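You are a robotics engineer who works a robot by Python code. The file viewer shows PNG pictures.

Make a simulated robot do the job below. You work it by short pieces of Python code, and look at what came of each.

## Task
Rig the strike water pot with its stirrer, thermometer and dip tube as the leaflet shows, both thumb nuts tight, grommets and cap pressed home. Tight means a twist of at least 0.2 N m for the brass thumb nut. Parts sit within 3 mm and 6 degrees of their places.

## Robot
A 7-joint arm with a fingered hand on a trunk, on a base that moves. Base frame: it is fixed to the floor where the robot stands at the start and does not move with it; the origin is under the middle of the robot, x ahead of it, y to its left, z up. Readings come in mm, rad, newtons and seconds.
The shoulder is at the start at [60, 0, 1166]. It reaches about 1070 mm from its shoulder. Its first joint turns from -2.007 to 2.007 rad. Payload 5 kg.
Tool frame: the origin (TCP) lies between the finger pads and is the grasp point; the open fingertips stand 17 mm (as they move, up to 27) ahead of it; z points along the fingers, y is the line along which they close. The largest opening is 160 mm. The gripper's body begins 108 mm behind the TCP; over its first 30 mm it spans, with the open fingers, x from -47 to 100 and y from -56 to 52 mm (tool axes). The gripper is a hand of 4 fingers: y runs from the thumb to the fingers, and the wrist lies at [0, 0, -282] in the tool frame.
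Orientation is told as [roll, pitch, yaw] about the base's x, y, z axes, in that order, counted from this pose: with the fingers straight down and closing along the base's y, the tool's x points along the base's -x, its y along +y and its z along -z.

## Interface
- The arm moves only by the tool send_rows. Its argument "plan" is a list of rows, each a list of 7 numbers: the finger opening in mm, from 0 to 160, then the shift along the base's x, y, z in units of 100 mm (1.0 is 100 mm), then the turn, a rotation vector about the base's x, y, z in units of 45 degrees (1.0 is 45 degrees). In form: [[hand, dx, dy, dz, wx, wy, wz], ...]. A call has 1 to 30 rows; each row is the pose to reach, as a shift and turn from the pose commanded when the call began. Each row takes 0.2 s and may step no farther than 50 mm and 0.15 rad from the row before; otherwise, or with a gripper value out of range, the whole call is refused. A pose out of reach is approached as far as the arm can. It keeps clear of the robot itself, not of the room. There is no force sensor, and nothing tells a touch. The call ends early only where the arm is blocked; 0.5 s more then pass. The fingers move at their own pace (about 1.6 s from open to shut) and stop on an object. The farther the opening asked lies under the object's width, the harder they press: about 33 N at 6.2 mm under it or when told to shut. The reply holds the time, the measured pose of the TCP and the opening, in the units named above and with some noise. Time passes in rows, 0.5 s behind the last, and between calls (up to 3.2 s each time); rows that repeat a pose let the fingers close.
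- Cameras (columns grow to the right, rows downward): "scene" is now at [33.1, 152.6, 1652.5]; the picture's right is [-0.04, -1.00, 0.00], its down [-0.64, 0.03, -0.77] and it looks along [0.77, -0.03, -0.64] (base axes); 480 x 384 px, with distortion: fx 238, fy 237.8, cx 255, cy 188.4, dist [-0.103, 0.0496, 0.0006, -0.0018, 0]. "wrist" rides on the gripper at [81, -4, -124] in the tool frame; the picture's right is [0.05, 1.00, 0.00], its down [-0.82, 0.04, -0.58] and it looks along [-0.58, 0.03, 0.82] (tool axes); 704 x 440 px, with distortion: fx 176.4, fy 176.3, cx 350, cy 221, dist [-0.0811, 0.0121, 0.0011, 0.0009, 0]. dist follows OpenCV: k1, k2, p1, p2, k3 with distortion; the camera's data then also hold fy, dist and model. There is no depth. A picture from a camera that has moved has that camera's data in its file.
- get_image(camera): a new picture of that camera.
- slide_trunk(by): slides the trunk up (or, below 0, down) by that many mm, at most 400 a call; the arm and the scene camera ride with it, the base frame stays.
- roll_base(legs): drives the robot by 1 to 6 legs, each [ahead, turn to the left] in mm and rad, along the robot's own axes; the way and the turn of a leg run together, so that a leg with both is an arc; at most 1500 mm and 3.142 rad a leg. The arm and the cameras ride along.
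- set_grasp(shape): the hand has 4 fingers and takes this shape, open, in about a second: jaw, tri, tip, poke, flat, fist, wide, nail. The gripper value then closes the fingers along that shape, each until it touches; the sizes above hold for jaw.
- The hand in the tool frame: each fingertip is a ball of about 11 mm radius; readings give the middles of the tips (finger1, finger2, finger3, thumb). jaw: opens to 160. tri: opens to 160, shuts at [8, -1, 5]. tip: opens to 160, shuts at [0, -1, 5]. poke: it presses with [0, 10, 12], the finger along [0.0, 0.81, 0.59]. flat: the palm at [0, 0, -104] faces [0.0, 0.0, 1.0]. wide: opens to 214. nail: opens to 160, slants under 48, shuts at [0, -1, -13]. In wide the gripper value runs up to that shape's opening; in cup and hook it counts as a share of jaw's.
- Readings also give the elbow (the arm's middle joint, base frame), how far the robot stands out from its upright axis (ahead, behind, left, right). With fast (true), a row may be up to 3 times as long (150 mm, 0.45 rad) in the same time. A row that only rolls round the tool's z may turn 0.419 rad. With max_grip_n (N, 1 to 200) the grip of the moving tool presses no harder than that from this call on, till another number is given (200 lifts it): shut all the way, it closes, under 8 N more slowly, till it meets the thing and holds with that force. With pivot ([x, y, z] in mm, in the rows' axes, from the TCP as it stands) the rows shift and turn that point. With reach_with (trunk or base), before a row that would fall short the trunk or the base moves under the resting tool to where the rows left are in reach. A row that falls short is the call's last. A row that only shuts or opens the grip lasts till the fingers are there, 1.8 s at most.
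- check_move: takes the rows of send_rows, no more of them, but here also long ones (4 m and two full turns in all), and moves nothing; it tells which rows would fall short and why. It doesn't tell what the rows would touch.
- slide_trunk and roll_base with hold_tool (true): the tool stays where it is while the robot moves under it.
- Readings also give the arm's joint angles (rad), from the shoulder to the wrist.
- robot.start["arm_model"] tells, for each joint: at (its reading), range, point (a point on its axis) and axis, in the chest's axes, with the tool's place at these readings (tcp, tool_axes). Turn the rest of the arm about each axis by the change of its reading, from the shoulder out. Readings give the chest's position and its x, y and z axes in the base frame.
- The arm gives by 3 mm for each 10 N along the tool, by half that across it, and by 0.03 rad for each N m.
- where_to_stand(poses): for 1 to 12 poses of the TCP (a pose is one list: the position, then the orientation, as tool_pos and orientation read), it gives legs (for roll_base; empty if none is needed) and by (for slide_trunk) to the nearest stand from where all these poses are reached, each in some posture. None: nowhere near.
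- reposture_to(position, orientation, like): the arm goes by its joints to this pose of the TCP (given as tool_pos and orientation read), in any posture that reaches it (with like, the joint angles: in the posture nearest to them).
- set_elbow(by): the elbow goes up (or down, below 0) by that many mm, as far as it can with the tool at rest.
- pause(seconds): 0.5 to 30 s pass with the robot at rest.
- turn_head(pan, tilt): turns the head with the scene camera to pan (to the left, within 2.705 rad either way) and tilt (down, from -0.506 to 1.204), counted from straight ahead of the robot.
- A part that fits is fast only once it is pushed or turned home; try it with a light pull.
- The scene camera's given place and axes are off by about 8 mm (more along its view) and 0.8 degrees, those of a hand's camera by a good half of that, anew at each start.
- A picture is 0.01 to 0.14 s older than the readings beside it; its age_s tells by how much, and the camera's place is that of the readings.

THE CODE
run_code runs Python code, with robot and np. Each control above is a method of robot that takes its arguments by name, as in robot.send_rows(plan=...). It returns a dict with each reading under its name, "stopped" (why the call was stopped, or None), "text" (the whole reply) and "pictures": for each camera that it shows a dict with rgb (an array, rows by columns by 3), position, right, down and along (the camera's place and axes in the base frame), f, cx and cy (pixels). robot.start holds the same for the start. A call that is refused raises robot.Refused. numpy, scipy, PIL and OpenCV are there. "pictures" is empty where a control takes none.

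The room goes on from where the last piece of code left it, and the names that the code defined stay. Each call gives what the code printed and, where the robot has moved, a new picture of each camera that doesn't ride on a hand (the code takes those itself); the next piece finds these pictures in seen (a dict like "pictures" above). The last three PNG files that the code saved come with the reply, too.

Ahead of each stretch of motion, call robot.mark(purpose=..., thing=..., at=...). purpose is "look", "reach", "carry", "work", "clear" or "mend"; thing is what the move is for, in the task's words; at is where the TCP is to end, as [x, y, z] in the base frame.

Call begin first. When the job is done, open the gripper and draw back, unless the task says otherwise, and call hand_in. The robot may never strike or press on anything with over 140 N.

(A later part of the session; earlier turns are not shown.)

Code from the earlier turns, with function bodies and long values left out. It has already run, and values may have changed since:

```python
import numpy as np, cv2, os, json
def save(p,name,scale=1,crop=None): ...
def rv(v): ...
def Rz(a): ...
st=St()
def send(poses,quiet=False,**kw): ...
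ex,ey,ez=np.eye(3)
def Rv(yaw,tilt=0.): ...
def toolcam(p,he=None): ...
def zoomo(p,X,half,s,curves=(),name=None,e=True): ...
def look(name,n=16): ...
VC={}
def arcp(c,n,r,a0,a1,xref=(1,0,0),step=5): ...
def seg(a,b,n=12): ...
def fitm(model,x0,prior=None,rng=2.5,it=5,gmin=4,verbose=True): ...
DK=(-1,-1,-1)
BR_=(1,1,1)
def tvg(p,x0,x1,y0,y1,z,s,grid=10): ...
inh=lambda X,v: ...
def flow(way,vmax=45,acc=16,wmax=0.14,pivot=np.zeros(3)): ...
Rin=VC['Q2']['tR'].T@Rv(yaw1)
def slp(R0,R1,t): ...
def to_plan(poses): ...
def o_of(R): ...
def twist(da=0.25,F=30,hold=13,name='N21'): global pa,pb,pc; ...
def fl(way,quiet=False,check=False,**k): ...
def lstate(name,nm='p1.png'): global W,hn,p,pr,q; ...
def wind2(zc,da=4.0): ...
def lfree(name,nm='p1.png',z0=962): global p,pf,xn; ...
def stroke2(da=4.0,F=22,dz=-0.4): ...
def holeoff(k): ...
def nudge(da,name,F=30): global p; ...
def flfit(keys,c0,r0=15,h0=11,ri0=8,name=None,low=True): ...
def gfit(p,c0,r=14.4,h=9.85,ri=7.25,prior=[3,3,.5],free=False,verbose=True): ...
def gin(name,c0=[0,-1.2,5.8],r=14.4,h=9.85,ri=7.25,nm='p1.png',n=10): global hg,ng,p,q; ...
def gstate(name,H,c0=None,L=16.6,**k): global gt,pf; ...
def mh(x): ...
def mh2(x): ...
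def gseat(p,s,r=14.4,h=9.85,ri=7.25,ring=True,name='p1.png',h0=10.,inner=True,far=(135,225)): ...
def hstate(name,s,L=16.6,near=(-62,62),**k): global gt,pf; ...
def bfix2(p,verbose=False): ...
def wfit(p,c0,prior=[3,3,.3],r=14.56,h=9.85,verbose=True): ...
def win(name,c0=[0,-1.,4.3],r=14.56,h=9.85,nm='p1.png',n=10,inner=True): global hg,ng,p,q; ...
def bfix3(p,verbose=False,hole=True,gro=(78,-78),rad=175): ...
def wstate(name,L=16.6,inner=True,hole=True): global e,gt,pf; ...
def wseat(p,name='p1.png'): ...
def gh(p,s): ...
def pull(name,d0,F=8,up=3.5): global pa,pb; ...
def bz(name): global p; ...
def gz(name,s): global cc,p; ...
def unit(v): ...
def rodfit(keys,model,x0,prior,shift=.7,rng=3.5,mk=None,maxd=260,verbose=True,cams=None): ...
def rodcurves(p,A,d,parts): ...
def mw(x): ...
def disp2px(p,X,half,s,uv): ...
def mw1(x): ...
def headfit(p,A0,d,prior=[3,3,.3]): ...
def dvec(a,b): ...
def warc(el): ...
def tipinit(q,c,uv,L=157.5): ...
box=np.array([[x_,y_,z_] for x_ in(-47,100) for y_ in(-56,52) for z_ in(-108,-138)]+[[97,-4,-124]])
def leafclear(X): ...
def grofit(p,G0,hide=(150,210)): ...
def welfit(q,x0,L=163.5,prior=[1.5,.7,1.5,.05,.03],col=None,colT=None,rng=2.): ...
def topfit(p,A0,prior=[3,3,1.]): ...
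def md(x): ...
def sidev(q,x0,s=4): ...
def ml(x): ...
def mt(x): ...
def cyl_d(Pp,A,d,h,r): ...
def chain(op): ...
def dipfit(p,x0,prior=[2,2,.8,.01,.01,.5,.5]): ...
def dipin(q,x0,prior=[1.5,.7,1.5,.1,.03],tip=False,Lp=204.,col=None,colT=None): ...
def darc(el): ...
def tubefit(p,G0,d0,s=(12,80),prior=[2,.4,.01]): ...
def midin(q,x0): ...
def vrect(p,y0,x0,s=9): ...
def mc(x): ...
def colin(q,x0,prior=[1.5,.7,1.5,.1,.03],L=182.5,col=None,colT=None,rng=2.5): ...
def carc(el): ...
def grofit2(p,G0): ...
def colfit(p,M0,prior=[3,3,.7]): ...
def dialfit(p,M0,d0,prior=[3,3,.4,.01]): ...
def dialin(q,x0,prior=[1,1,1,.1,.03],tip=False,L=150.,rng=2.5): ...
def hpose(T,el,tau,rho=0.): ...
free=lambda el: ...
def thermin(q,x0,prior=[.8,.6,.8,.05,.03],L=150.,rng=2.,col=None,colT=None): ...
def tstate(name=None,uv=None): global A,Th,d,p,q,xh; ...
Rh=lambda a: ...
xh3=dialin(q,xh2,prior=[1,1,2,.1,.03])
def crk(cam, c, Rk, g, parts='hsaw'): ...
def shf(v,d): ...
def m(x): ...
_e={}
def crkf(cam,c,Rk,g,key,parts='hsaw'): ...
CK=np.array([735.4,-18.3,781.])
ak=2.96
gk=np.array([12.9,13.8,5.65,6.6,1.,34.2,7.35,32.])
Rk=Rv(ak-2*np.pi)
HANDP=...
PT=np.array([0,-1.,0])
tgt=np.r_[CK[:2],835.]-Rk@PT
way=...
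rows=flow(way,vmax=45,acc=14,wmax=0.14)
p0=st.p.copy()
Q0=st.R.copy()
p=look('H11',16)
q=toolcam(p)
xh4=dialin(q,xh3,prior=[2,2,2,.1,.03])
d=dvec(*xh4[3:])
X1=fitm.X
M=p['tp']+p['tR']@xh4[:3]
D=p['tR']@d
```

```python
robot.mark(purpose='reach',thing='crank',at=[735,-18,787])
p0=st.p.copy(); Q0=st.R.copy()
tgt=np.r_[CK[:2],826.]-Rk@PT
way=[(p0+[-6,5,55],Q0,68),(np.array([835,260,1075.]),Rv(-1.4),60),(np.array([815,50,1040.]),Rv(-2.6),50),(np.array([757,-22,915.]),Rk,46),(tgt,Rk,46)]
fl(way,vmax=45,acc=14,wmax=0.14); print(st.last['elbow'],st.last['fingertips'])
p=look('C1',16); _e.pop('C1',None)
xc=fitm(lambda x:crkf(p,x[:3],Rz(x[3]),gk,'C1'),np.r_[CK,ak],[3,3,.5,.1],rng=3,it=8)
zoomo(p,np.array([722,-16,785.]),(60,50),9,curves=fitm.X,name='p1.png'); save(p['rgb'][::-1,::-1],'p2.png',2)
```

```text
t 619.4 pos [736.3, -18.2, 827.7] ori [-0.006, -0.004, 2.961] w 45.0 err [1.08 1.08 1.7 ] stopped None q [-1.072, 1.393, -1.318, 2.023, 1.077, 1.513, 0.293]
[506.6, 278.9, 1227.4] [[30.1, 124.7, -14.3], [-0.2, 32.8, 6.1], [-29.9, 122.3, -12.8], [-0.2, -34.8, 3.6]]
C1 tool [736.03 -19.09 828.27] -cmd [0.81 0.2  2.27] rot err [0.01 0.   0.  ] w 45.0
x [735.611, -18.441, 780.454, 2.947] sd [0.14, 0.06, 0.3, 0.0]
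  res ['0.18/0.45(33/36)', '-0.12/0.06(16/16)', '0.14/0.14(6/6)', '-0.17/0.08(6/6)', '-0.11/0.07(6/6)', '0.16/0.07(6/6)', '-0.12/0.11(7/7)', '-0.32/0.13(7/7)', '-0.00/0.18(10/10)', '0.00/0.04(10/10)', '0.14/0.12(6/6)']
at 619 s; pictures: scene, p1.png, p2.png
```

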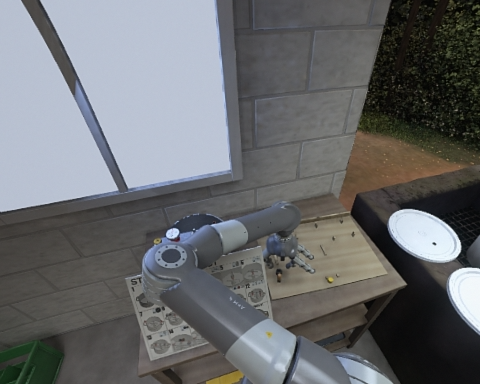

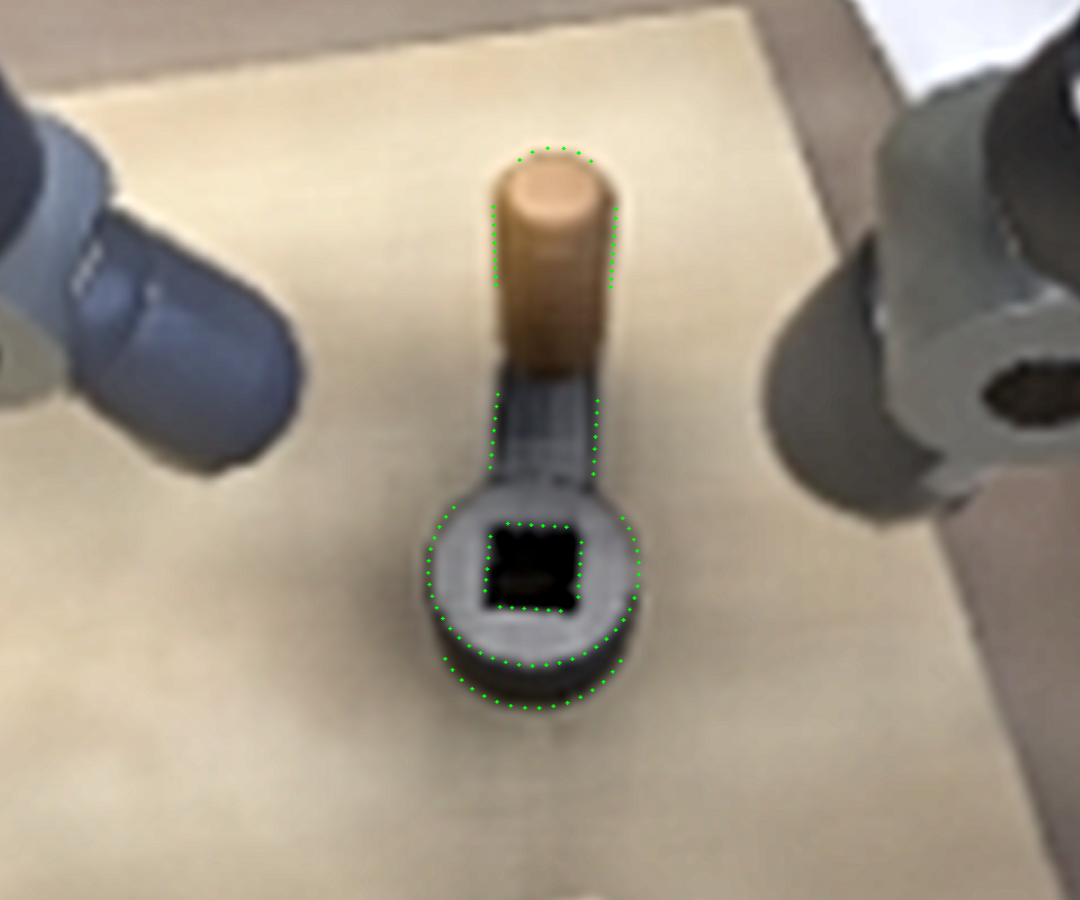

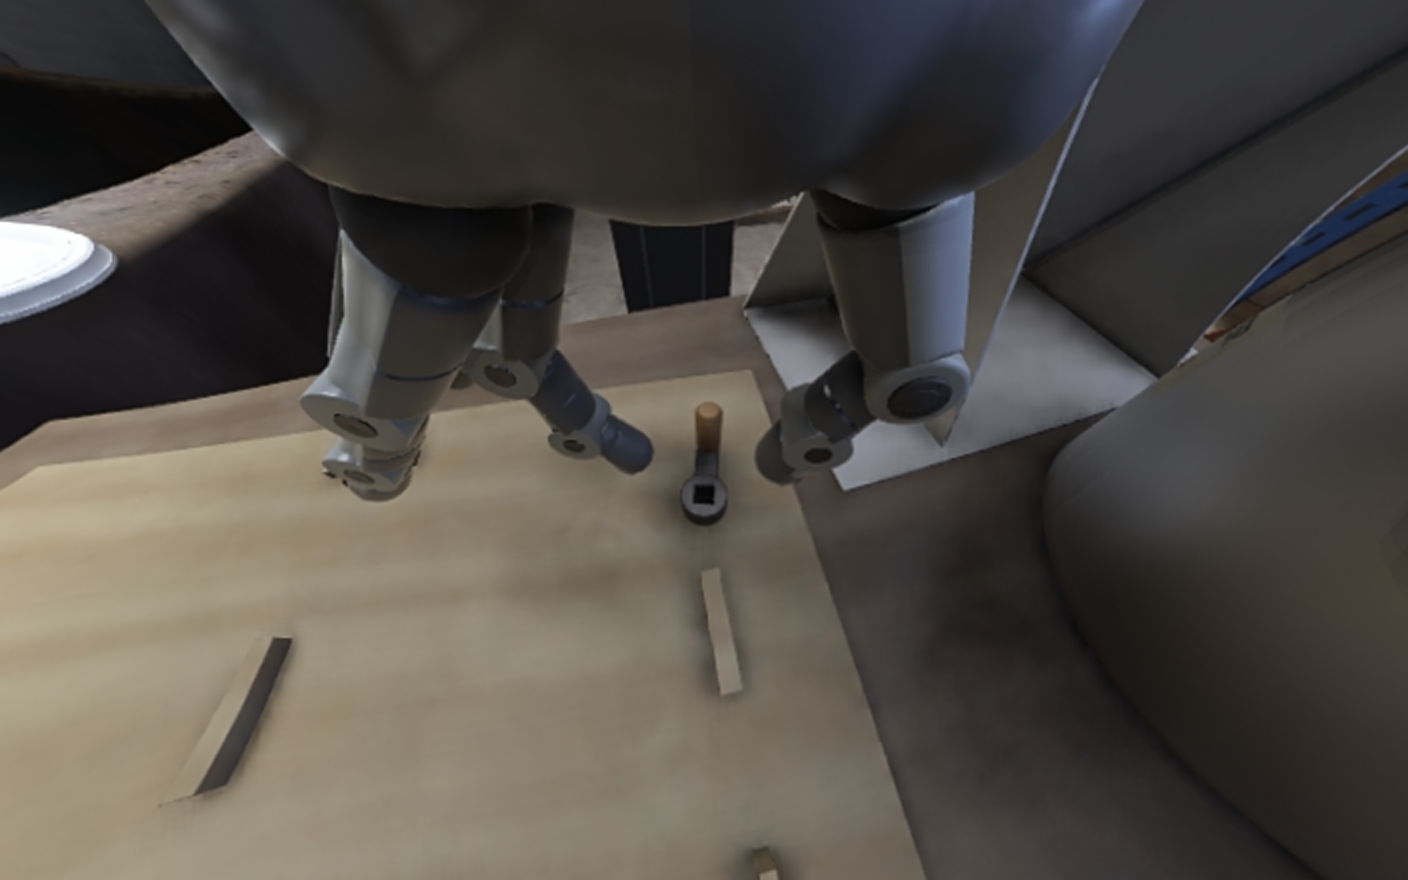

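```python
CK=xc[:3].copy(); ak=xc[3]; Rk=Rv(ak)
wr=np.array([736,-19,1068.]); print('forearm axis clearance',leafclear(seg(wr,[510,275,1190],60)))
Rn=Rk@p['tR'].T@st.R; dp=(np.r_[CK[:2],786.6]-Rk@PT)-p['tp']; print(dp)
fl([(st.p+dp*[1,1,.55],Rn,42),(st.p+dp,Rn,40)],vmax=14,acc=6)
print(st.last['elbow'],st.last['fingertips'])
p=look('C2',16); q=toolcam(p); _e.pop('C2',None)
xc=fitm(lambda x:crkf(p,x[:3],Rz(x[3]),gk,'C2'),np.r_[CK,ak],[3,3,.5,.1],rng=3,it=8); print('in hand',inh(xc[:3],p))
zoomo(p,np.array([727,-16,785.]),(60,50),9,curves=fitm.X,name='p1.png')
```

```text
forearm axis clearance 71.40206983958194
[ -0.62  -0.33 -41.67]
t 620.7 pos [736.5, -17.9, 785.9] ori [0.0, 0.004, 2.945] w 41.3 err [1.9  1.72 1.57] stopped None q [-1.063, 1.466, -1.265, 2.007, 1.178, 1.48, 0.307]
[508.9, 279.8, 1196.2] [[29.6, 123.7, -15.6], [-0.7, 30.2, 6.1], [-30.4, 125.6, -15.3], [0.3, -32.5, 4.4]]
C2 tool [736.04 -19.16 786.01] -cmd [1.43 0.46 1.68] rot err [ 0. -0. -0.] w 41.3
x [735.074, -18.249, 780.42, 2.944] sd [0.13, 0.05, 0.2, 0.0]
  res ['0.29/0.44(36/36)', '-0.12/0.14(16/16)', '0.21/0.06(6/6)', '-0.37/0.14(6/6)', '-0.22/0.05(6/6)', '-0.06/0.12(6/6)', '-0.30/0.06(7/7)', '-0.31/0.08(7/7)', '-0.03/0.11(10/10)', '-0.01/0.09(10/10)', '0.02/0.14(6/6)']
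in hand [-1.14 -0.71  5.59]
at 621 s; pictures: scene, p1.png
```

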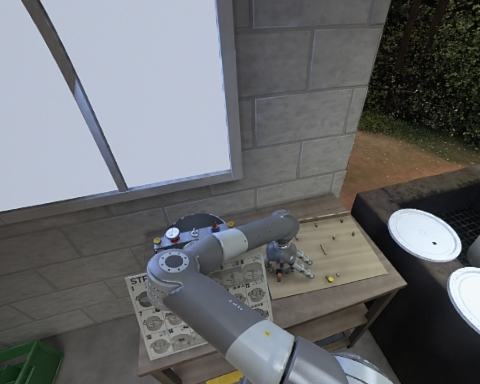

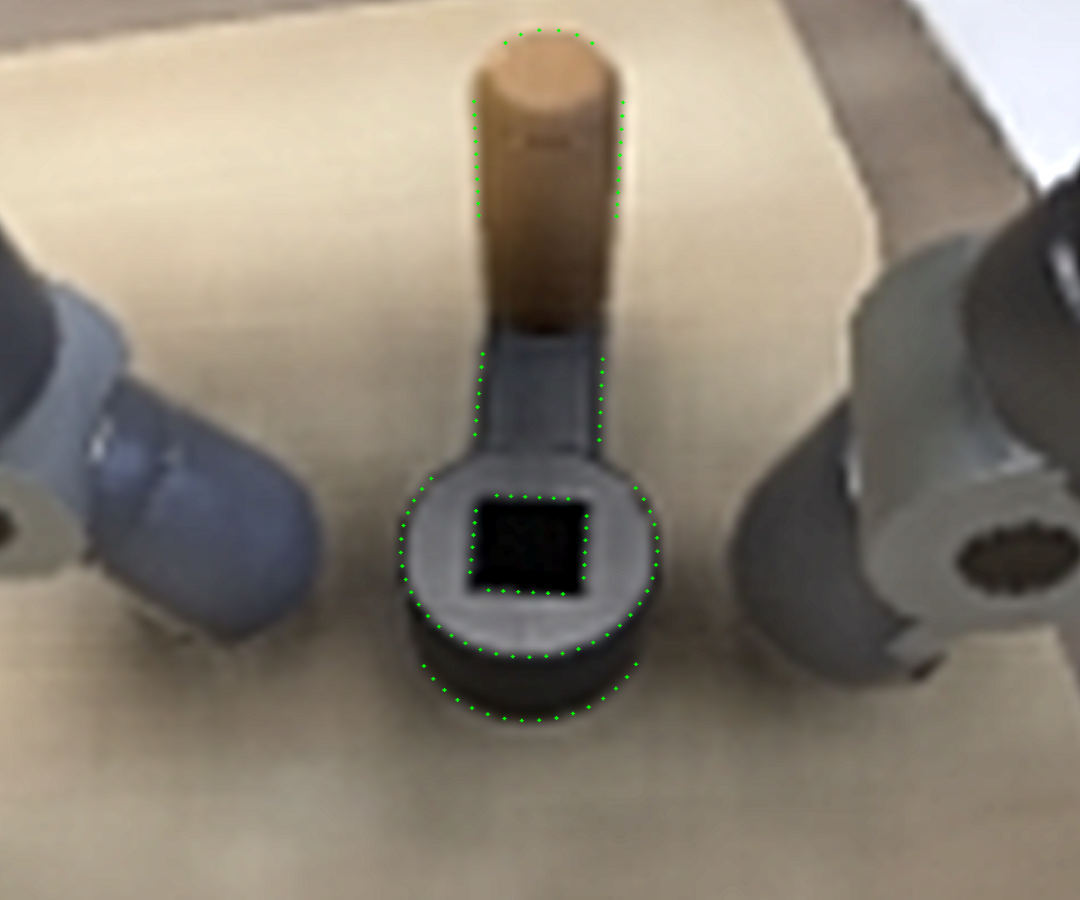

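```python
Q=st.R.copy(); p0=st.p+Q[:,0]*(-0.9)+[0,0,-0.9]
send([(p0,Q,30)]+[(p0,Q,0)]*5,max_grip_n=12); print(st.last['fingertips'])
robot.mark(purpose='carry',thing='crank',at=[841.3,293.8,973])
send([(p0+[0,0,z],Q,0) for z in(2,6,13,22,30)]); print(st.last['fingertips'])
def crin(name,x0,prior=[2,1,2,.1,.05,.1],nm='p1.png'):
    global p,q,xk_,Rin
    p=look(name,16); q=toolcam(p); _e.pop(name,None)
    Rb=np.diag([-1.,1,-1])
    Rf=lambda x:rv([x[4],x[3],0])@Rb@Rz(x[5])
    xk_=fitm(lambda x:crkf(q,x[:3],Rf(x),gk,name),x0,prior,rng=3,it=8); Rin=Rf(xk_)
    zoomo(q,np.array([-8,-1,5.]),(60,50),9,curves=fitm.X,name=nm)
crin('C3',[-.3,-1,5,0,0,0])
```

```text
t 622.4 pos [734.6, -17.9, 786.2] ori [-0.002, 0.006, 2.945] w 23.8 err [0.88 1.54 2.77] stopped None q [-1.065, 1.466, -1.264, 2.009, 1.182, 1.48, 0.305]
[[30.2, 112.7, -5.7], [-0.5, 17.4, 4.9], [-29.7, 113.1, -6.4], [-0.5, -24.7, 2.7]]
t 623.8 pos [735.4, -19.3, 814.1] ori [0.002, 0.006, 2.945] w 22.8 err [1.68 0.14 0.67] stopped None q [-1.07, 1.414, -1.302, 2.023, 1.114, 1.492, 0.309]
[[29.7, 94.9, 4.1], [-0.5, 17.4, 4.9], [-30.1, 99.1, 3.3], [0.2, -25.2, 4.1]]
C3 tool [735.87 -20.34 813.95] -cmd [ 2.15 -0.9   0.52] rot err [ 0. -0. -0.] w 22.8
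x [-0.586, -2.493, 4.589, 0.036, 0.002, 0.047] sd [0.14, 0.05, 0.24, 0.01, 0.0, 0.0]
  res ['0.10/0.22(30/36)', '0.01/0.08(16/16)', '0.24/0.01(6/6)', '0.00/0.00(0/6)', '-0.19/0.13(6/6)', '-0.13/0.24(6/6)', '-0.16/0.05(7/7)', '-0.25/0.03(7/7)', '-0.04/0.09(10/10)', '-0.04/0.10(10/10)', '-0.03/0.06(6/6)']
at 624 s; pictures: scene, p1.png
```

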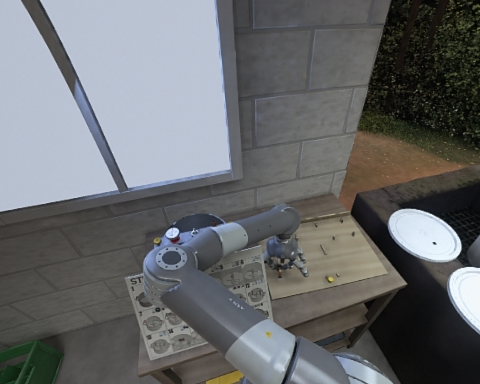

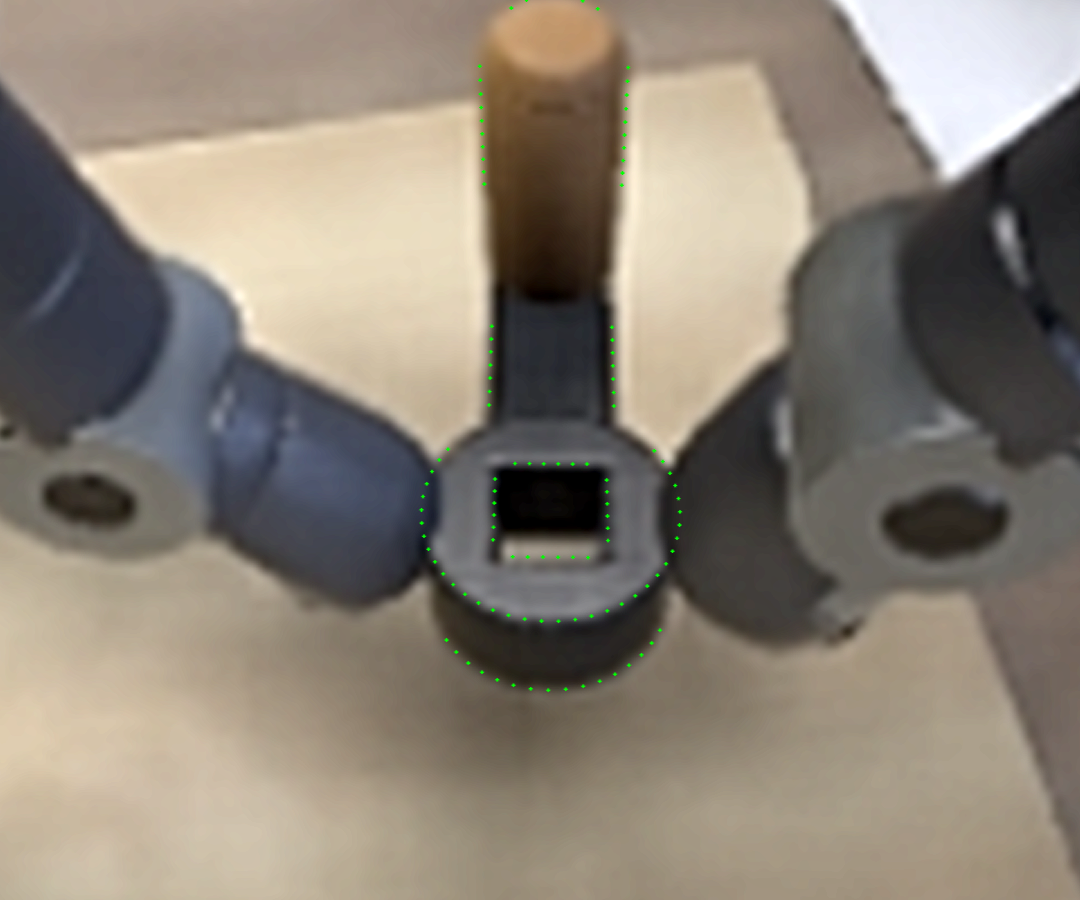

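```python
SH=np.array([840.8,294.6,976.3]); ah=0.155-np.pi/2
Rpl=Rz(ah)@Rin.T; print(Rpl, o_of(Rpl))
Hc=xk_[:3].copy()
tgt=SH+[0,0,13.8+38]-Rpl@Hc; print(tgt)
p0=st.p.copy(); Q0=st.R.copy()
way=[(np.array([757,-24,915.]),Q0,0),(np.array([815,45,1040.]),Rv(-2.7),0),(np.array([838,220,1068.]),slp(Rv(-2.7),Rpl,.85),0),(tgt,Rpl,0)]
rows=flow(way,vmax=36,acc=10,wmax=0.13); print(len(rows),[round(leafclear(r_+HANDP@Q.T)) for r_,Q,g in rows])
fl(way,vmax=36,acc=10,wmax=0.13,check=True); print(st.last['elbow'],st.last['fingertips'])
crin('C4',xk_,prior=[.5,.5,.5,.1,.05,.1],nm='p2.png')
zoomo(p,SH+[0,0,-8],(36,36),13,name='p1.png'); save(p['rgb'][::-1,::-1],'p3.png',2)
```

```text
[[-0.11  0.99  0.01]
 [ 0.99  0.11 -0.04]
 [-0.04  0.   -1.  ]] [ 0.   -0.04 -1.46]
[ 843.19  295.62 1032.67]
21 [19, 31, 30, 37, 48, 71, 81, 82, 87, 88, 89, 91, 93, 96, 99, 103, 108, 114, 115, 109, 107]
t 628.6 pos [844.1, 297.6, 1034.9] ori [-0.002, -0.035, -1.464] w 22.8 err [0.91 1.98 2.23] stopped None q [-1.148, 0.991, -1.079, 1.218, 0.312, 1.663, -0.55]
[454.0, 256.4, 1360.2] [[29.7, 94.9, 4.1], [-0.5, 17.4, 4.9], [-30.1, 99.1, 3.3], [0.2, -25.2, 4.1]]
C4 tool [ 845.06  296.88 1035.09] -cmd [1.87 1.27 2.42] rot err [ 0.  0. -0.] w 22.8
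x [-0.314, -2.461, 4.661, 0.027, 0.0, 0.051] sd [0.14, 0.05, 0.23, 0.01, 0.01, 0.0]
  res ['0.06/0.37(32/36)', '0.02/0.12(16/16)', '0.06/0.04(6/6)', '0.00/0.00(0/6)', '-0.07/0.31(6/6)', '-0.02/0.31(6/6)', '-0.58/0.31(6/7)', '-0.44/0.51(5/7)', '-0.43/0.43(9/10)', '-0.09/0.10(10/10)', '0.01/0.12(4/6)']
at 629 s; pictures: scene, p2.png, p1.png, p3.png
```

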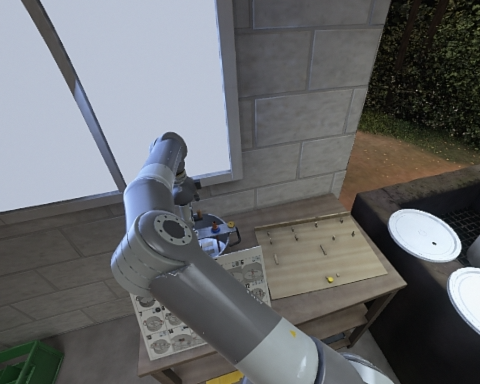

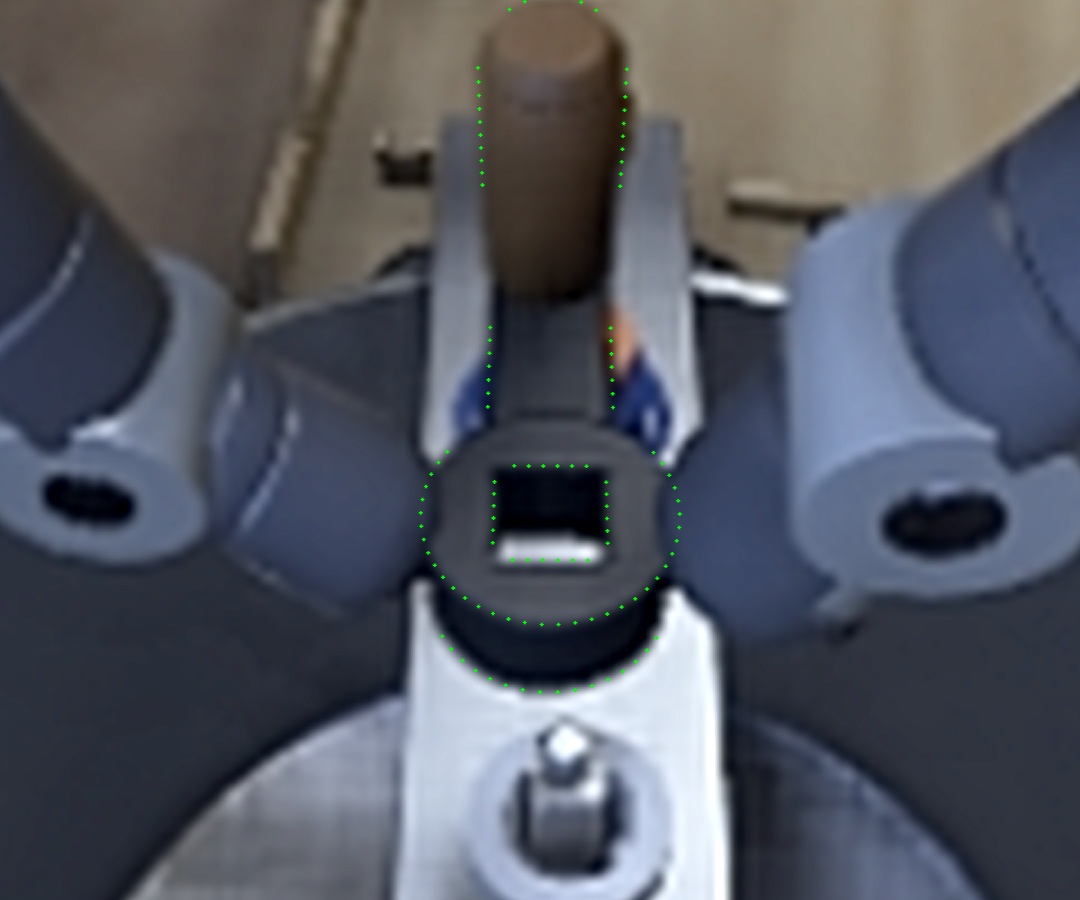

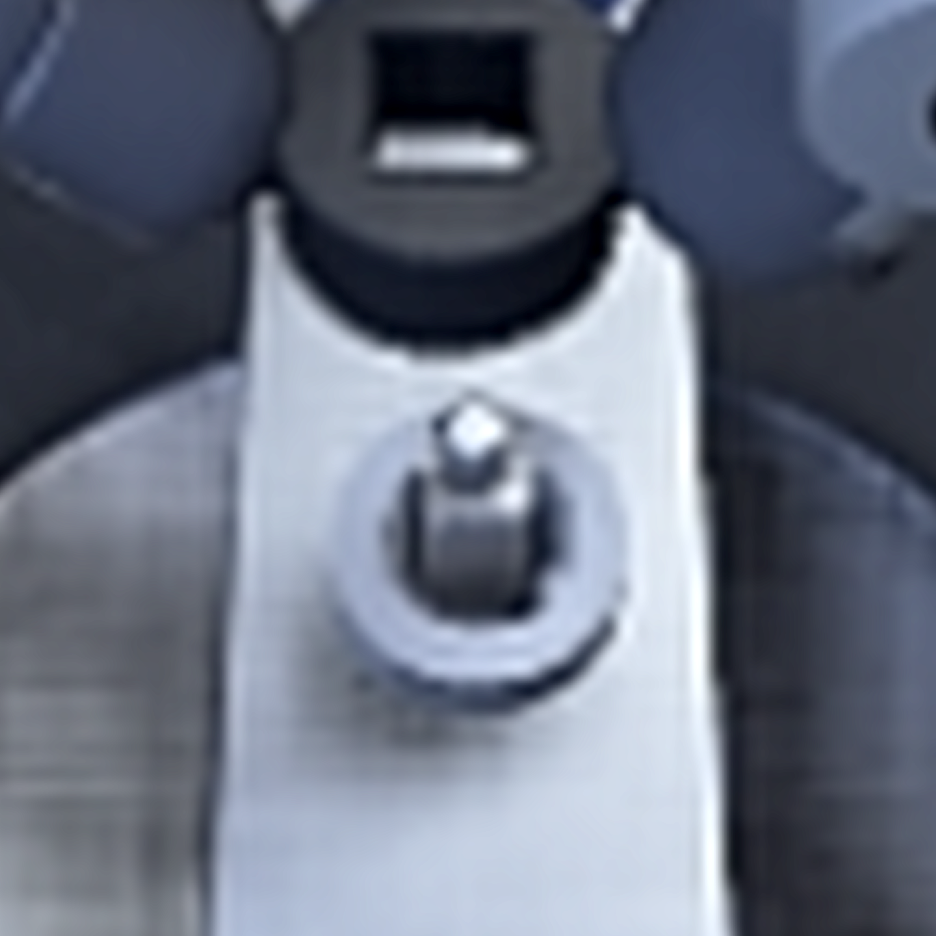

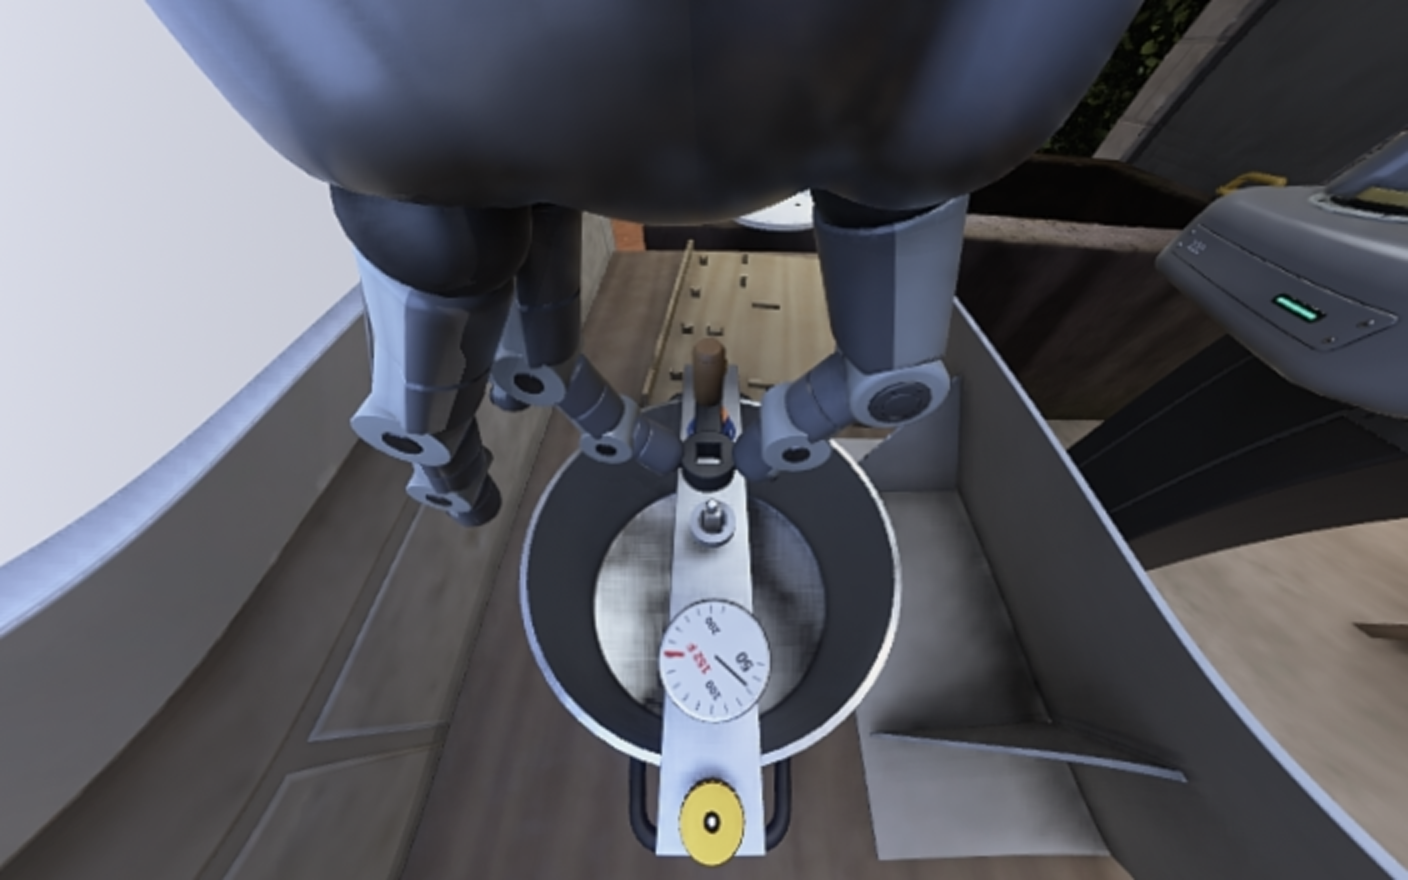

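```python
def shm(p,x,tip=True):
    c=np.r_[x[:2],0]; s=np.r_[x[2:4],0]; a=x[4]; U=np.array([-np.sin(a),np.cos(a),0]); W_=np.array([np.cos(a),np.sin(a),0]); z0=x[5]; sq=x[6]
    xr=p['position']-c; o=[(p,arcp(c+ez*z0,ez,14.56,-100,100,xr,8),None,c+ez*z0),(p,arcp(c+ez*(z0-9.85),ez,14.56,-50,50,xr,8),None,c+ez*z0),(p,arcp(c+ez*z0,ez,8.6,-60,60,xr,12),BR_,c+ez*z0)]
    o+=[(p,seg(s+U*sq+W_*sq*sg+ez*(z0+1),s+U*sq+W_*sq*sg+ez*(z0+12),8),DK,s+ez*(z0+6)) for sg in(1,-1)]
    if tip: o+=[(p,arcp(s+ez*(z0+23.3),ez,2.6,-180,150,xr,30),DK,s+ez*(z0+23.3))]
    return o
xs=fitm(lambda x:shm(p,x),[*SH[:2],*SH[:2],0.155,953,4.75],[3,3,3,3,.001,.5,.5],rng=2.5,it=7); X1=fitm.X
pb=bfix3(p,True,hole=False,gro=(),rad=220)
zoomo(p,SH+[0,0,-14],(22,22),20,curves=X1,name='p1.png')
xd=fitm(lambda x:[(p,arcp(x[:3],ez,24.95,-180,175,ex,5),None,x[:3])],[828,371.5,982],[3,3,5],rng=3,it=8)
print('hole',p['tp']+p['tR']@xk_[:3], 'axes',(p['tR']@Rin).T, np.arctan2(*(p['tR']@Rin)[1::-1,0])+np.pi/2)
zoomo(p,xd,(45,45),9,curves=fitm.X,name='p2.png')
save(np.hstack([tvg(p,826,856,279,309,967.7,20,0),tvg(VC['H11'],826,856,279,309,967.7,20,0)]),'p3.png')
```

```text
x [839.351, 294.387, 840.088, 294.473, 0.155, 952.62, 4.696] sd [0.09, 0.18, 0.08, 0.29, 0.0, 0.47, 0.08]
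  res ['0.05/0.28(25/26)', '0.20/0.24(11/13)', '-0.36/0.38(11/11)', '-0.01/0.09(8/8)', '-0.03/0.12(8/8)', '0.37/0.18(12/12)']
x [-1.115, 0.686, 1.649, -0.007] sd [0.31, 1.98, 0.3, 0.0]
  res ['-0.35/0.32(5/6)', '-0.07/0.20(18/18)', '-0.43/0.24(5/5)', '-0.14/0.28(6/6)', '-0.14/0.25(19/19)', '-0.23/0.12(4/5)']
x [827.278, 370.981, 974.485] sd [0.05, 0.04, 0.26]
  res ['0.02/0.35(72/72)']
hole [ 842.65  296.14 1030.44] axes [[ 0.16 -0.99  0.01]
 [ 0.99  0.16 -0.  ]
 [ 0.    0.01  1.  ]] 0.15710435112309873
at 629 s; pictures: p1.png, p2.png, p3.png
```

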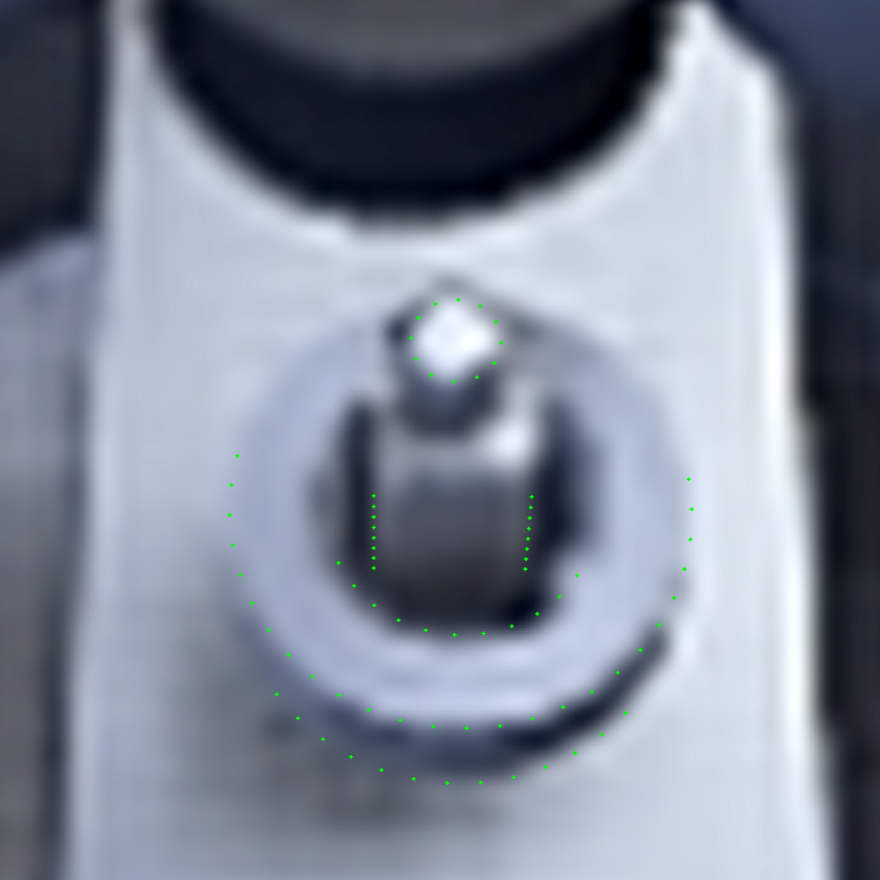

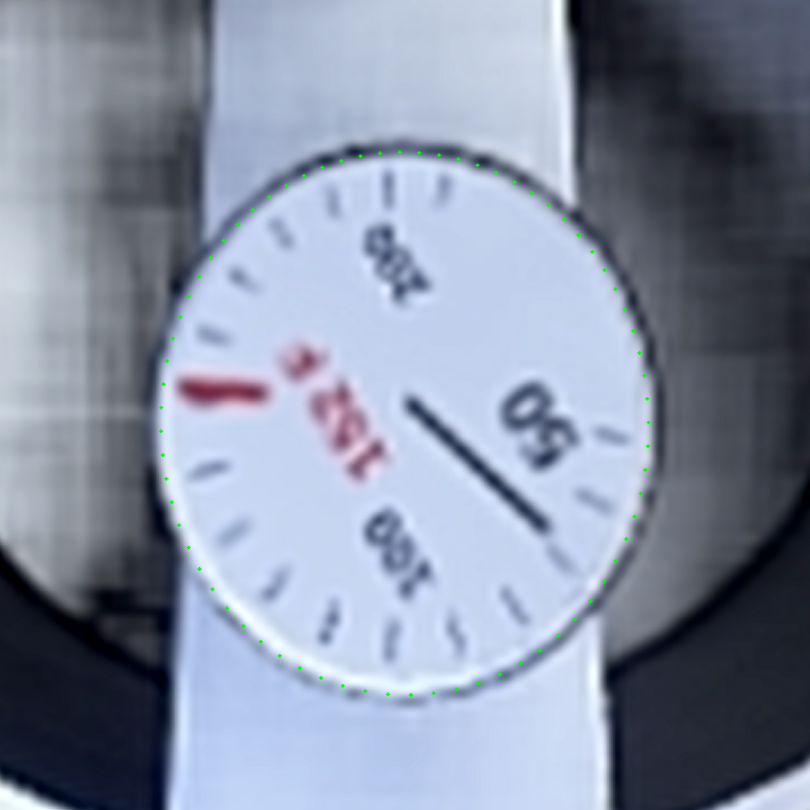

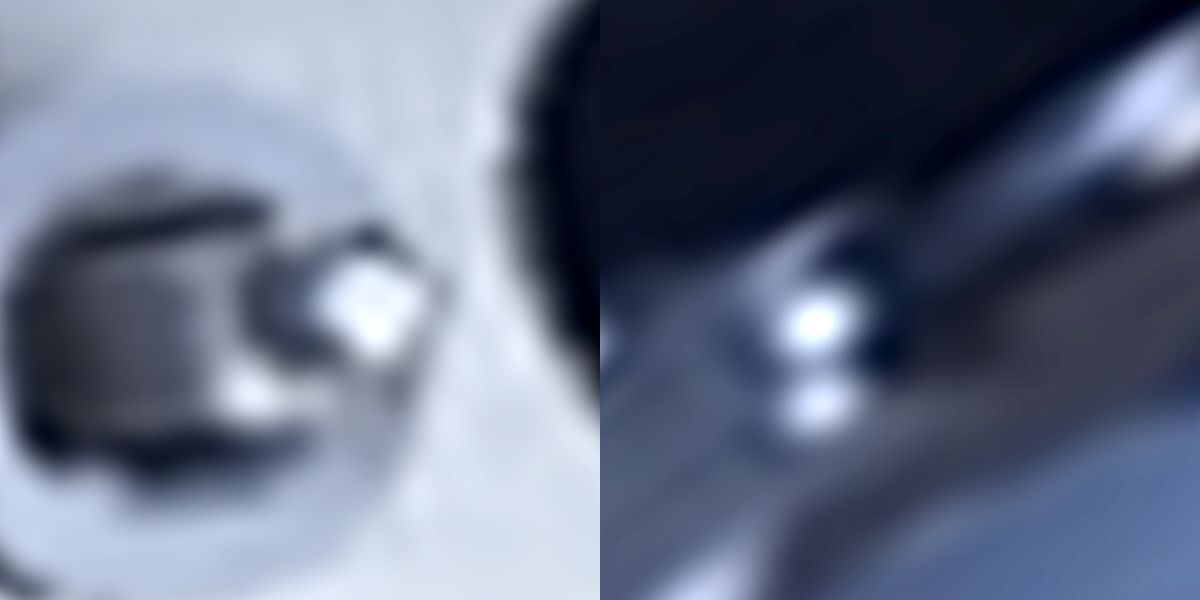

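```python
Hc=np.array([-0.45,-2.47,4.63]); hole=p['tp']+p['tR']@Hc
dp=np.r_[xs[2:4],976.3+13.8+3]-hole; print(dp)
Q=st.R.copy(); fl([(st.p+dp*[1,1,.6],Q,0),(st.p+dp,Q,0)],vmax=14,acc=6)
crin('C5',xk_,prior=[.5,.5,.5,.1,.05,.1],nm='p2.png')
def shm2(p,x):
    c=np.r_[x[:2],0]; s=np.r_[x[2:4],0]; U=np.array([-np.sin(.155),np.cos(.155),0]); W_=np.array([np.cos(.155),np.sin(.155),0]); z0=x[4]; sq=4.72
    xr=p['position']-c; o=[(p,arcp(c+ez*z0,ez,14.56,-100,100,xr,8),None,c+ez*z0),(p,arcp(c+ez*(z0-9.85),ez,14.56,-50,50,xr,8),None,c+ez*z0),(p,arcp(c+ez*z0,ez,8.6,-60,60,xr,12),BR_,c+ez*z0)]
    return o+[(p,seg(s+U*sq+W_*sq*sg+ez*(z0-2),s+U*sq+W_*sq*sg+ez*(z0+5),8),DK,s+ez*(z0+3)) for sg in(1,-1)]
xs2=fitm(lambda x:shm2(p,x),[*xs[:4],952.7],[3,3,3,1,.4],rng=2.5,it=7); X1=fitm.X
print('hole',p['tp']+p['tR']@Hc,p['tp']+p['tR']@xk_[:3], np.arctan2(*(p['tR']@Rin)[1::-1,0])+np.pi/2)
zoomo(p,SH+[0,0,-4],(28,30),15,curves=X1,name='p1.png')
```

```text
[ -2.57  -1.54 -37.38]
t 629.7 pos [843.4, 295.6, 995.4] ori [-0.005, -0.032, -1.466] w 22.5 err [2.78 1.52 0.11] stopped None q [-1.154, 1.023, -1.054, 1.269, 0.372, 1.574, -0.534]
C5 tool [843.66 295.27 996.29] -cmd [3.04 1.19 1.  ] rot err [ 0.    0.01 -0.  ] w 22.5
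x [-0.207, -1.799, 4.578, 0.022, 0.035, 0.064] sd [0.13, 0.05, 0.22, 0.01, 0.01, 0.0]
  res ['0.07/0.29(32/36)', '-0.04/0.11(16/16)', '0.06/0.03(6/6)', '0.00/0.00(0/6)', '0.05/0.32(6/6)', '-0.18/0.15(5/6)', '-0.16/0.05(7/7)', '-0.27/0.24(7/7)', '-0.08/0.22(8/10)', '-0.09/0.12(10/10)', '0.02/0.40(5/6)']
x [840.452, 294.431, 840.641, 294.443, 952.731] sd [0.08, 0.17, 0.13, 0.86, 0.38]
  res ['-0.04/0.28(25/26)', '0.11/0.19(11/13)', '-0.13/0.36(11/11)', '0.01/0.04(3/8)', '0.01/0.08(6/8)']
hole [841.25 294.4  991.68] [841.89 294.71 991.72] 0.16811943785849337
at 630 s; pictures: scene, p2.png, p1.png
```

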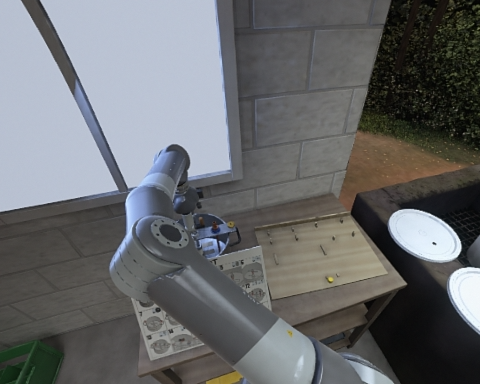

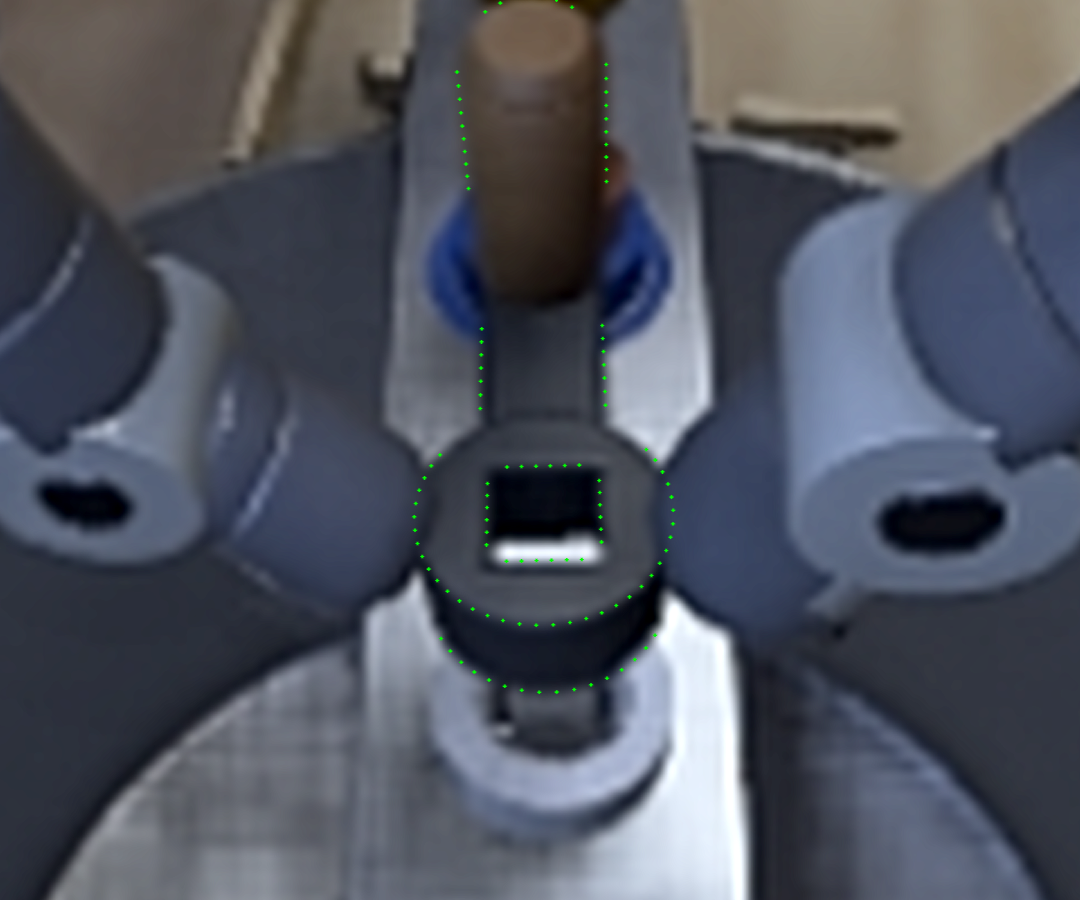

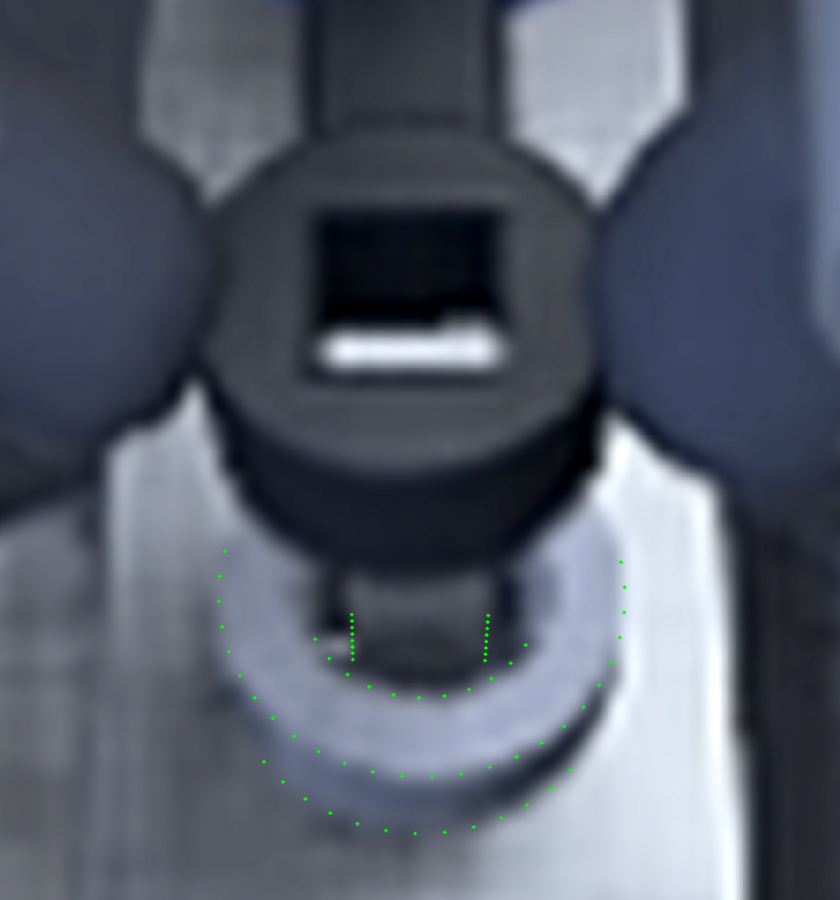

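```python
print(st.last['fingertips'])
Hb=xk_[:3]-Rin[:,2]*13.8; hb=p['tp']+p['tR']@Hb; print(hb,(p['tR']@Rin)[:,2])
Rw=Rz(ah)@Rin.T; Rw=slp(p['tR'],Rw,0.8); Rn=Rw@p['tR'].T@st.R
tg=np.array([840.6,294.45,969.0]); c=st.p+st.R@Hb; dp=tg-hb
fl([(c+dp*[1,1,.1],Rn,0),(c+dp,Rn,0)],vmax=5,acc=3,wmax=0.03,pivot=Hb); print(st.last['fingertips'])
crin('C6',xk_,prior=[.5,.5,.5,.1,.05,.1],nm='p2.png')
def bushm(p,x):
    c=x[:3]; xr=p['position']-c
    return [(p,arcp(c,ez,14.56,-85,85,xr,8),None,c),(p,arcp(c-ez*9.85,ez,14.56,-50,50,xr,8),None,c)]
xb=fitm(lambda x:bushm(p,x),[*xs2[:2],952.7],[3,3,.4],rng=2.5,it=7); X1=fitm.X
Hb=xk_[:3]-Rin[:,2]*13.8; hb=p['tp']+p['tR']@Hb; print('hole bottom',hb,(p['tR']@Rin)[:,2],np.arctan2(*(p['tR']@Rin)[1::-1,0])+np.pi/2)
zoomo(p,SH+[0,0,-4],(28,30),15,curves=X1,name='p1.png')
```

```text
[[29.7, 94.9, 4.1], [-0.2, 19.6, 5.6], [-30.1, 99.1, 3.3], [-0.1, -25.7, 3.8]]
[841.37 294.49 977.94] [0.04 0.02 1.  ]
t 631.0 pos [841.6, 295.1, 987.1] ori [0.03, -0.025, -1.475] w 22.5 err [2.3  1.32 0.68] stopped None q [-1.194, 1.028, -1.084, 1.332, 0.443, 1.504, -0.532]
[[29.7, 94.9, 4.1], [-0.2, 19.6, 5.6], [-30.1, 99.1, 3.3], [-0.1, -25.7, 3.8]]
C6 tool [841.09 294.85 987.74] -cmd [1.8  1.06 1.33] rot err [0. 0. 0.] w 22.5
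x [-0.061, -1.82, 4.344, 0.034, 0.039, 0.062] sd [0.14, 0.05, 0.23, 0.01, 0.01, 0.0]
  res ['0.07/0.30(32/36)', '0.00/0.41(15/16)', '0.03/0.03(6/6)', '0.00/0.00(0/6)', '0.04/0.08(6/6)', '-0.11/0.08(5/6)', '-0.14/0.03(7/7)', '-0.24/0.06(7/7)', '-0.75/0.36(7/10)', '-0.18/0.18(10/10)', '-0.06/0.11(6/6)']
x [839.67, 294.749, 952.723] sd [0.09, 0.18, 0.39]
  res ['-0.03/0.17(21/22)', '0.01/0.25(11/13)']
hole bottom [839.31 294.63 969.55] [ 0.01 -0.01  1.  ] 0.1591136322692912
at 631 s; pictures: scene, p2.png, p1.png
```

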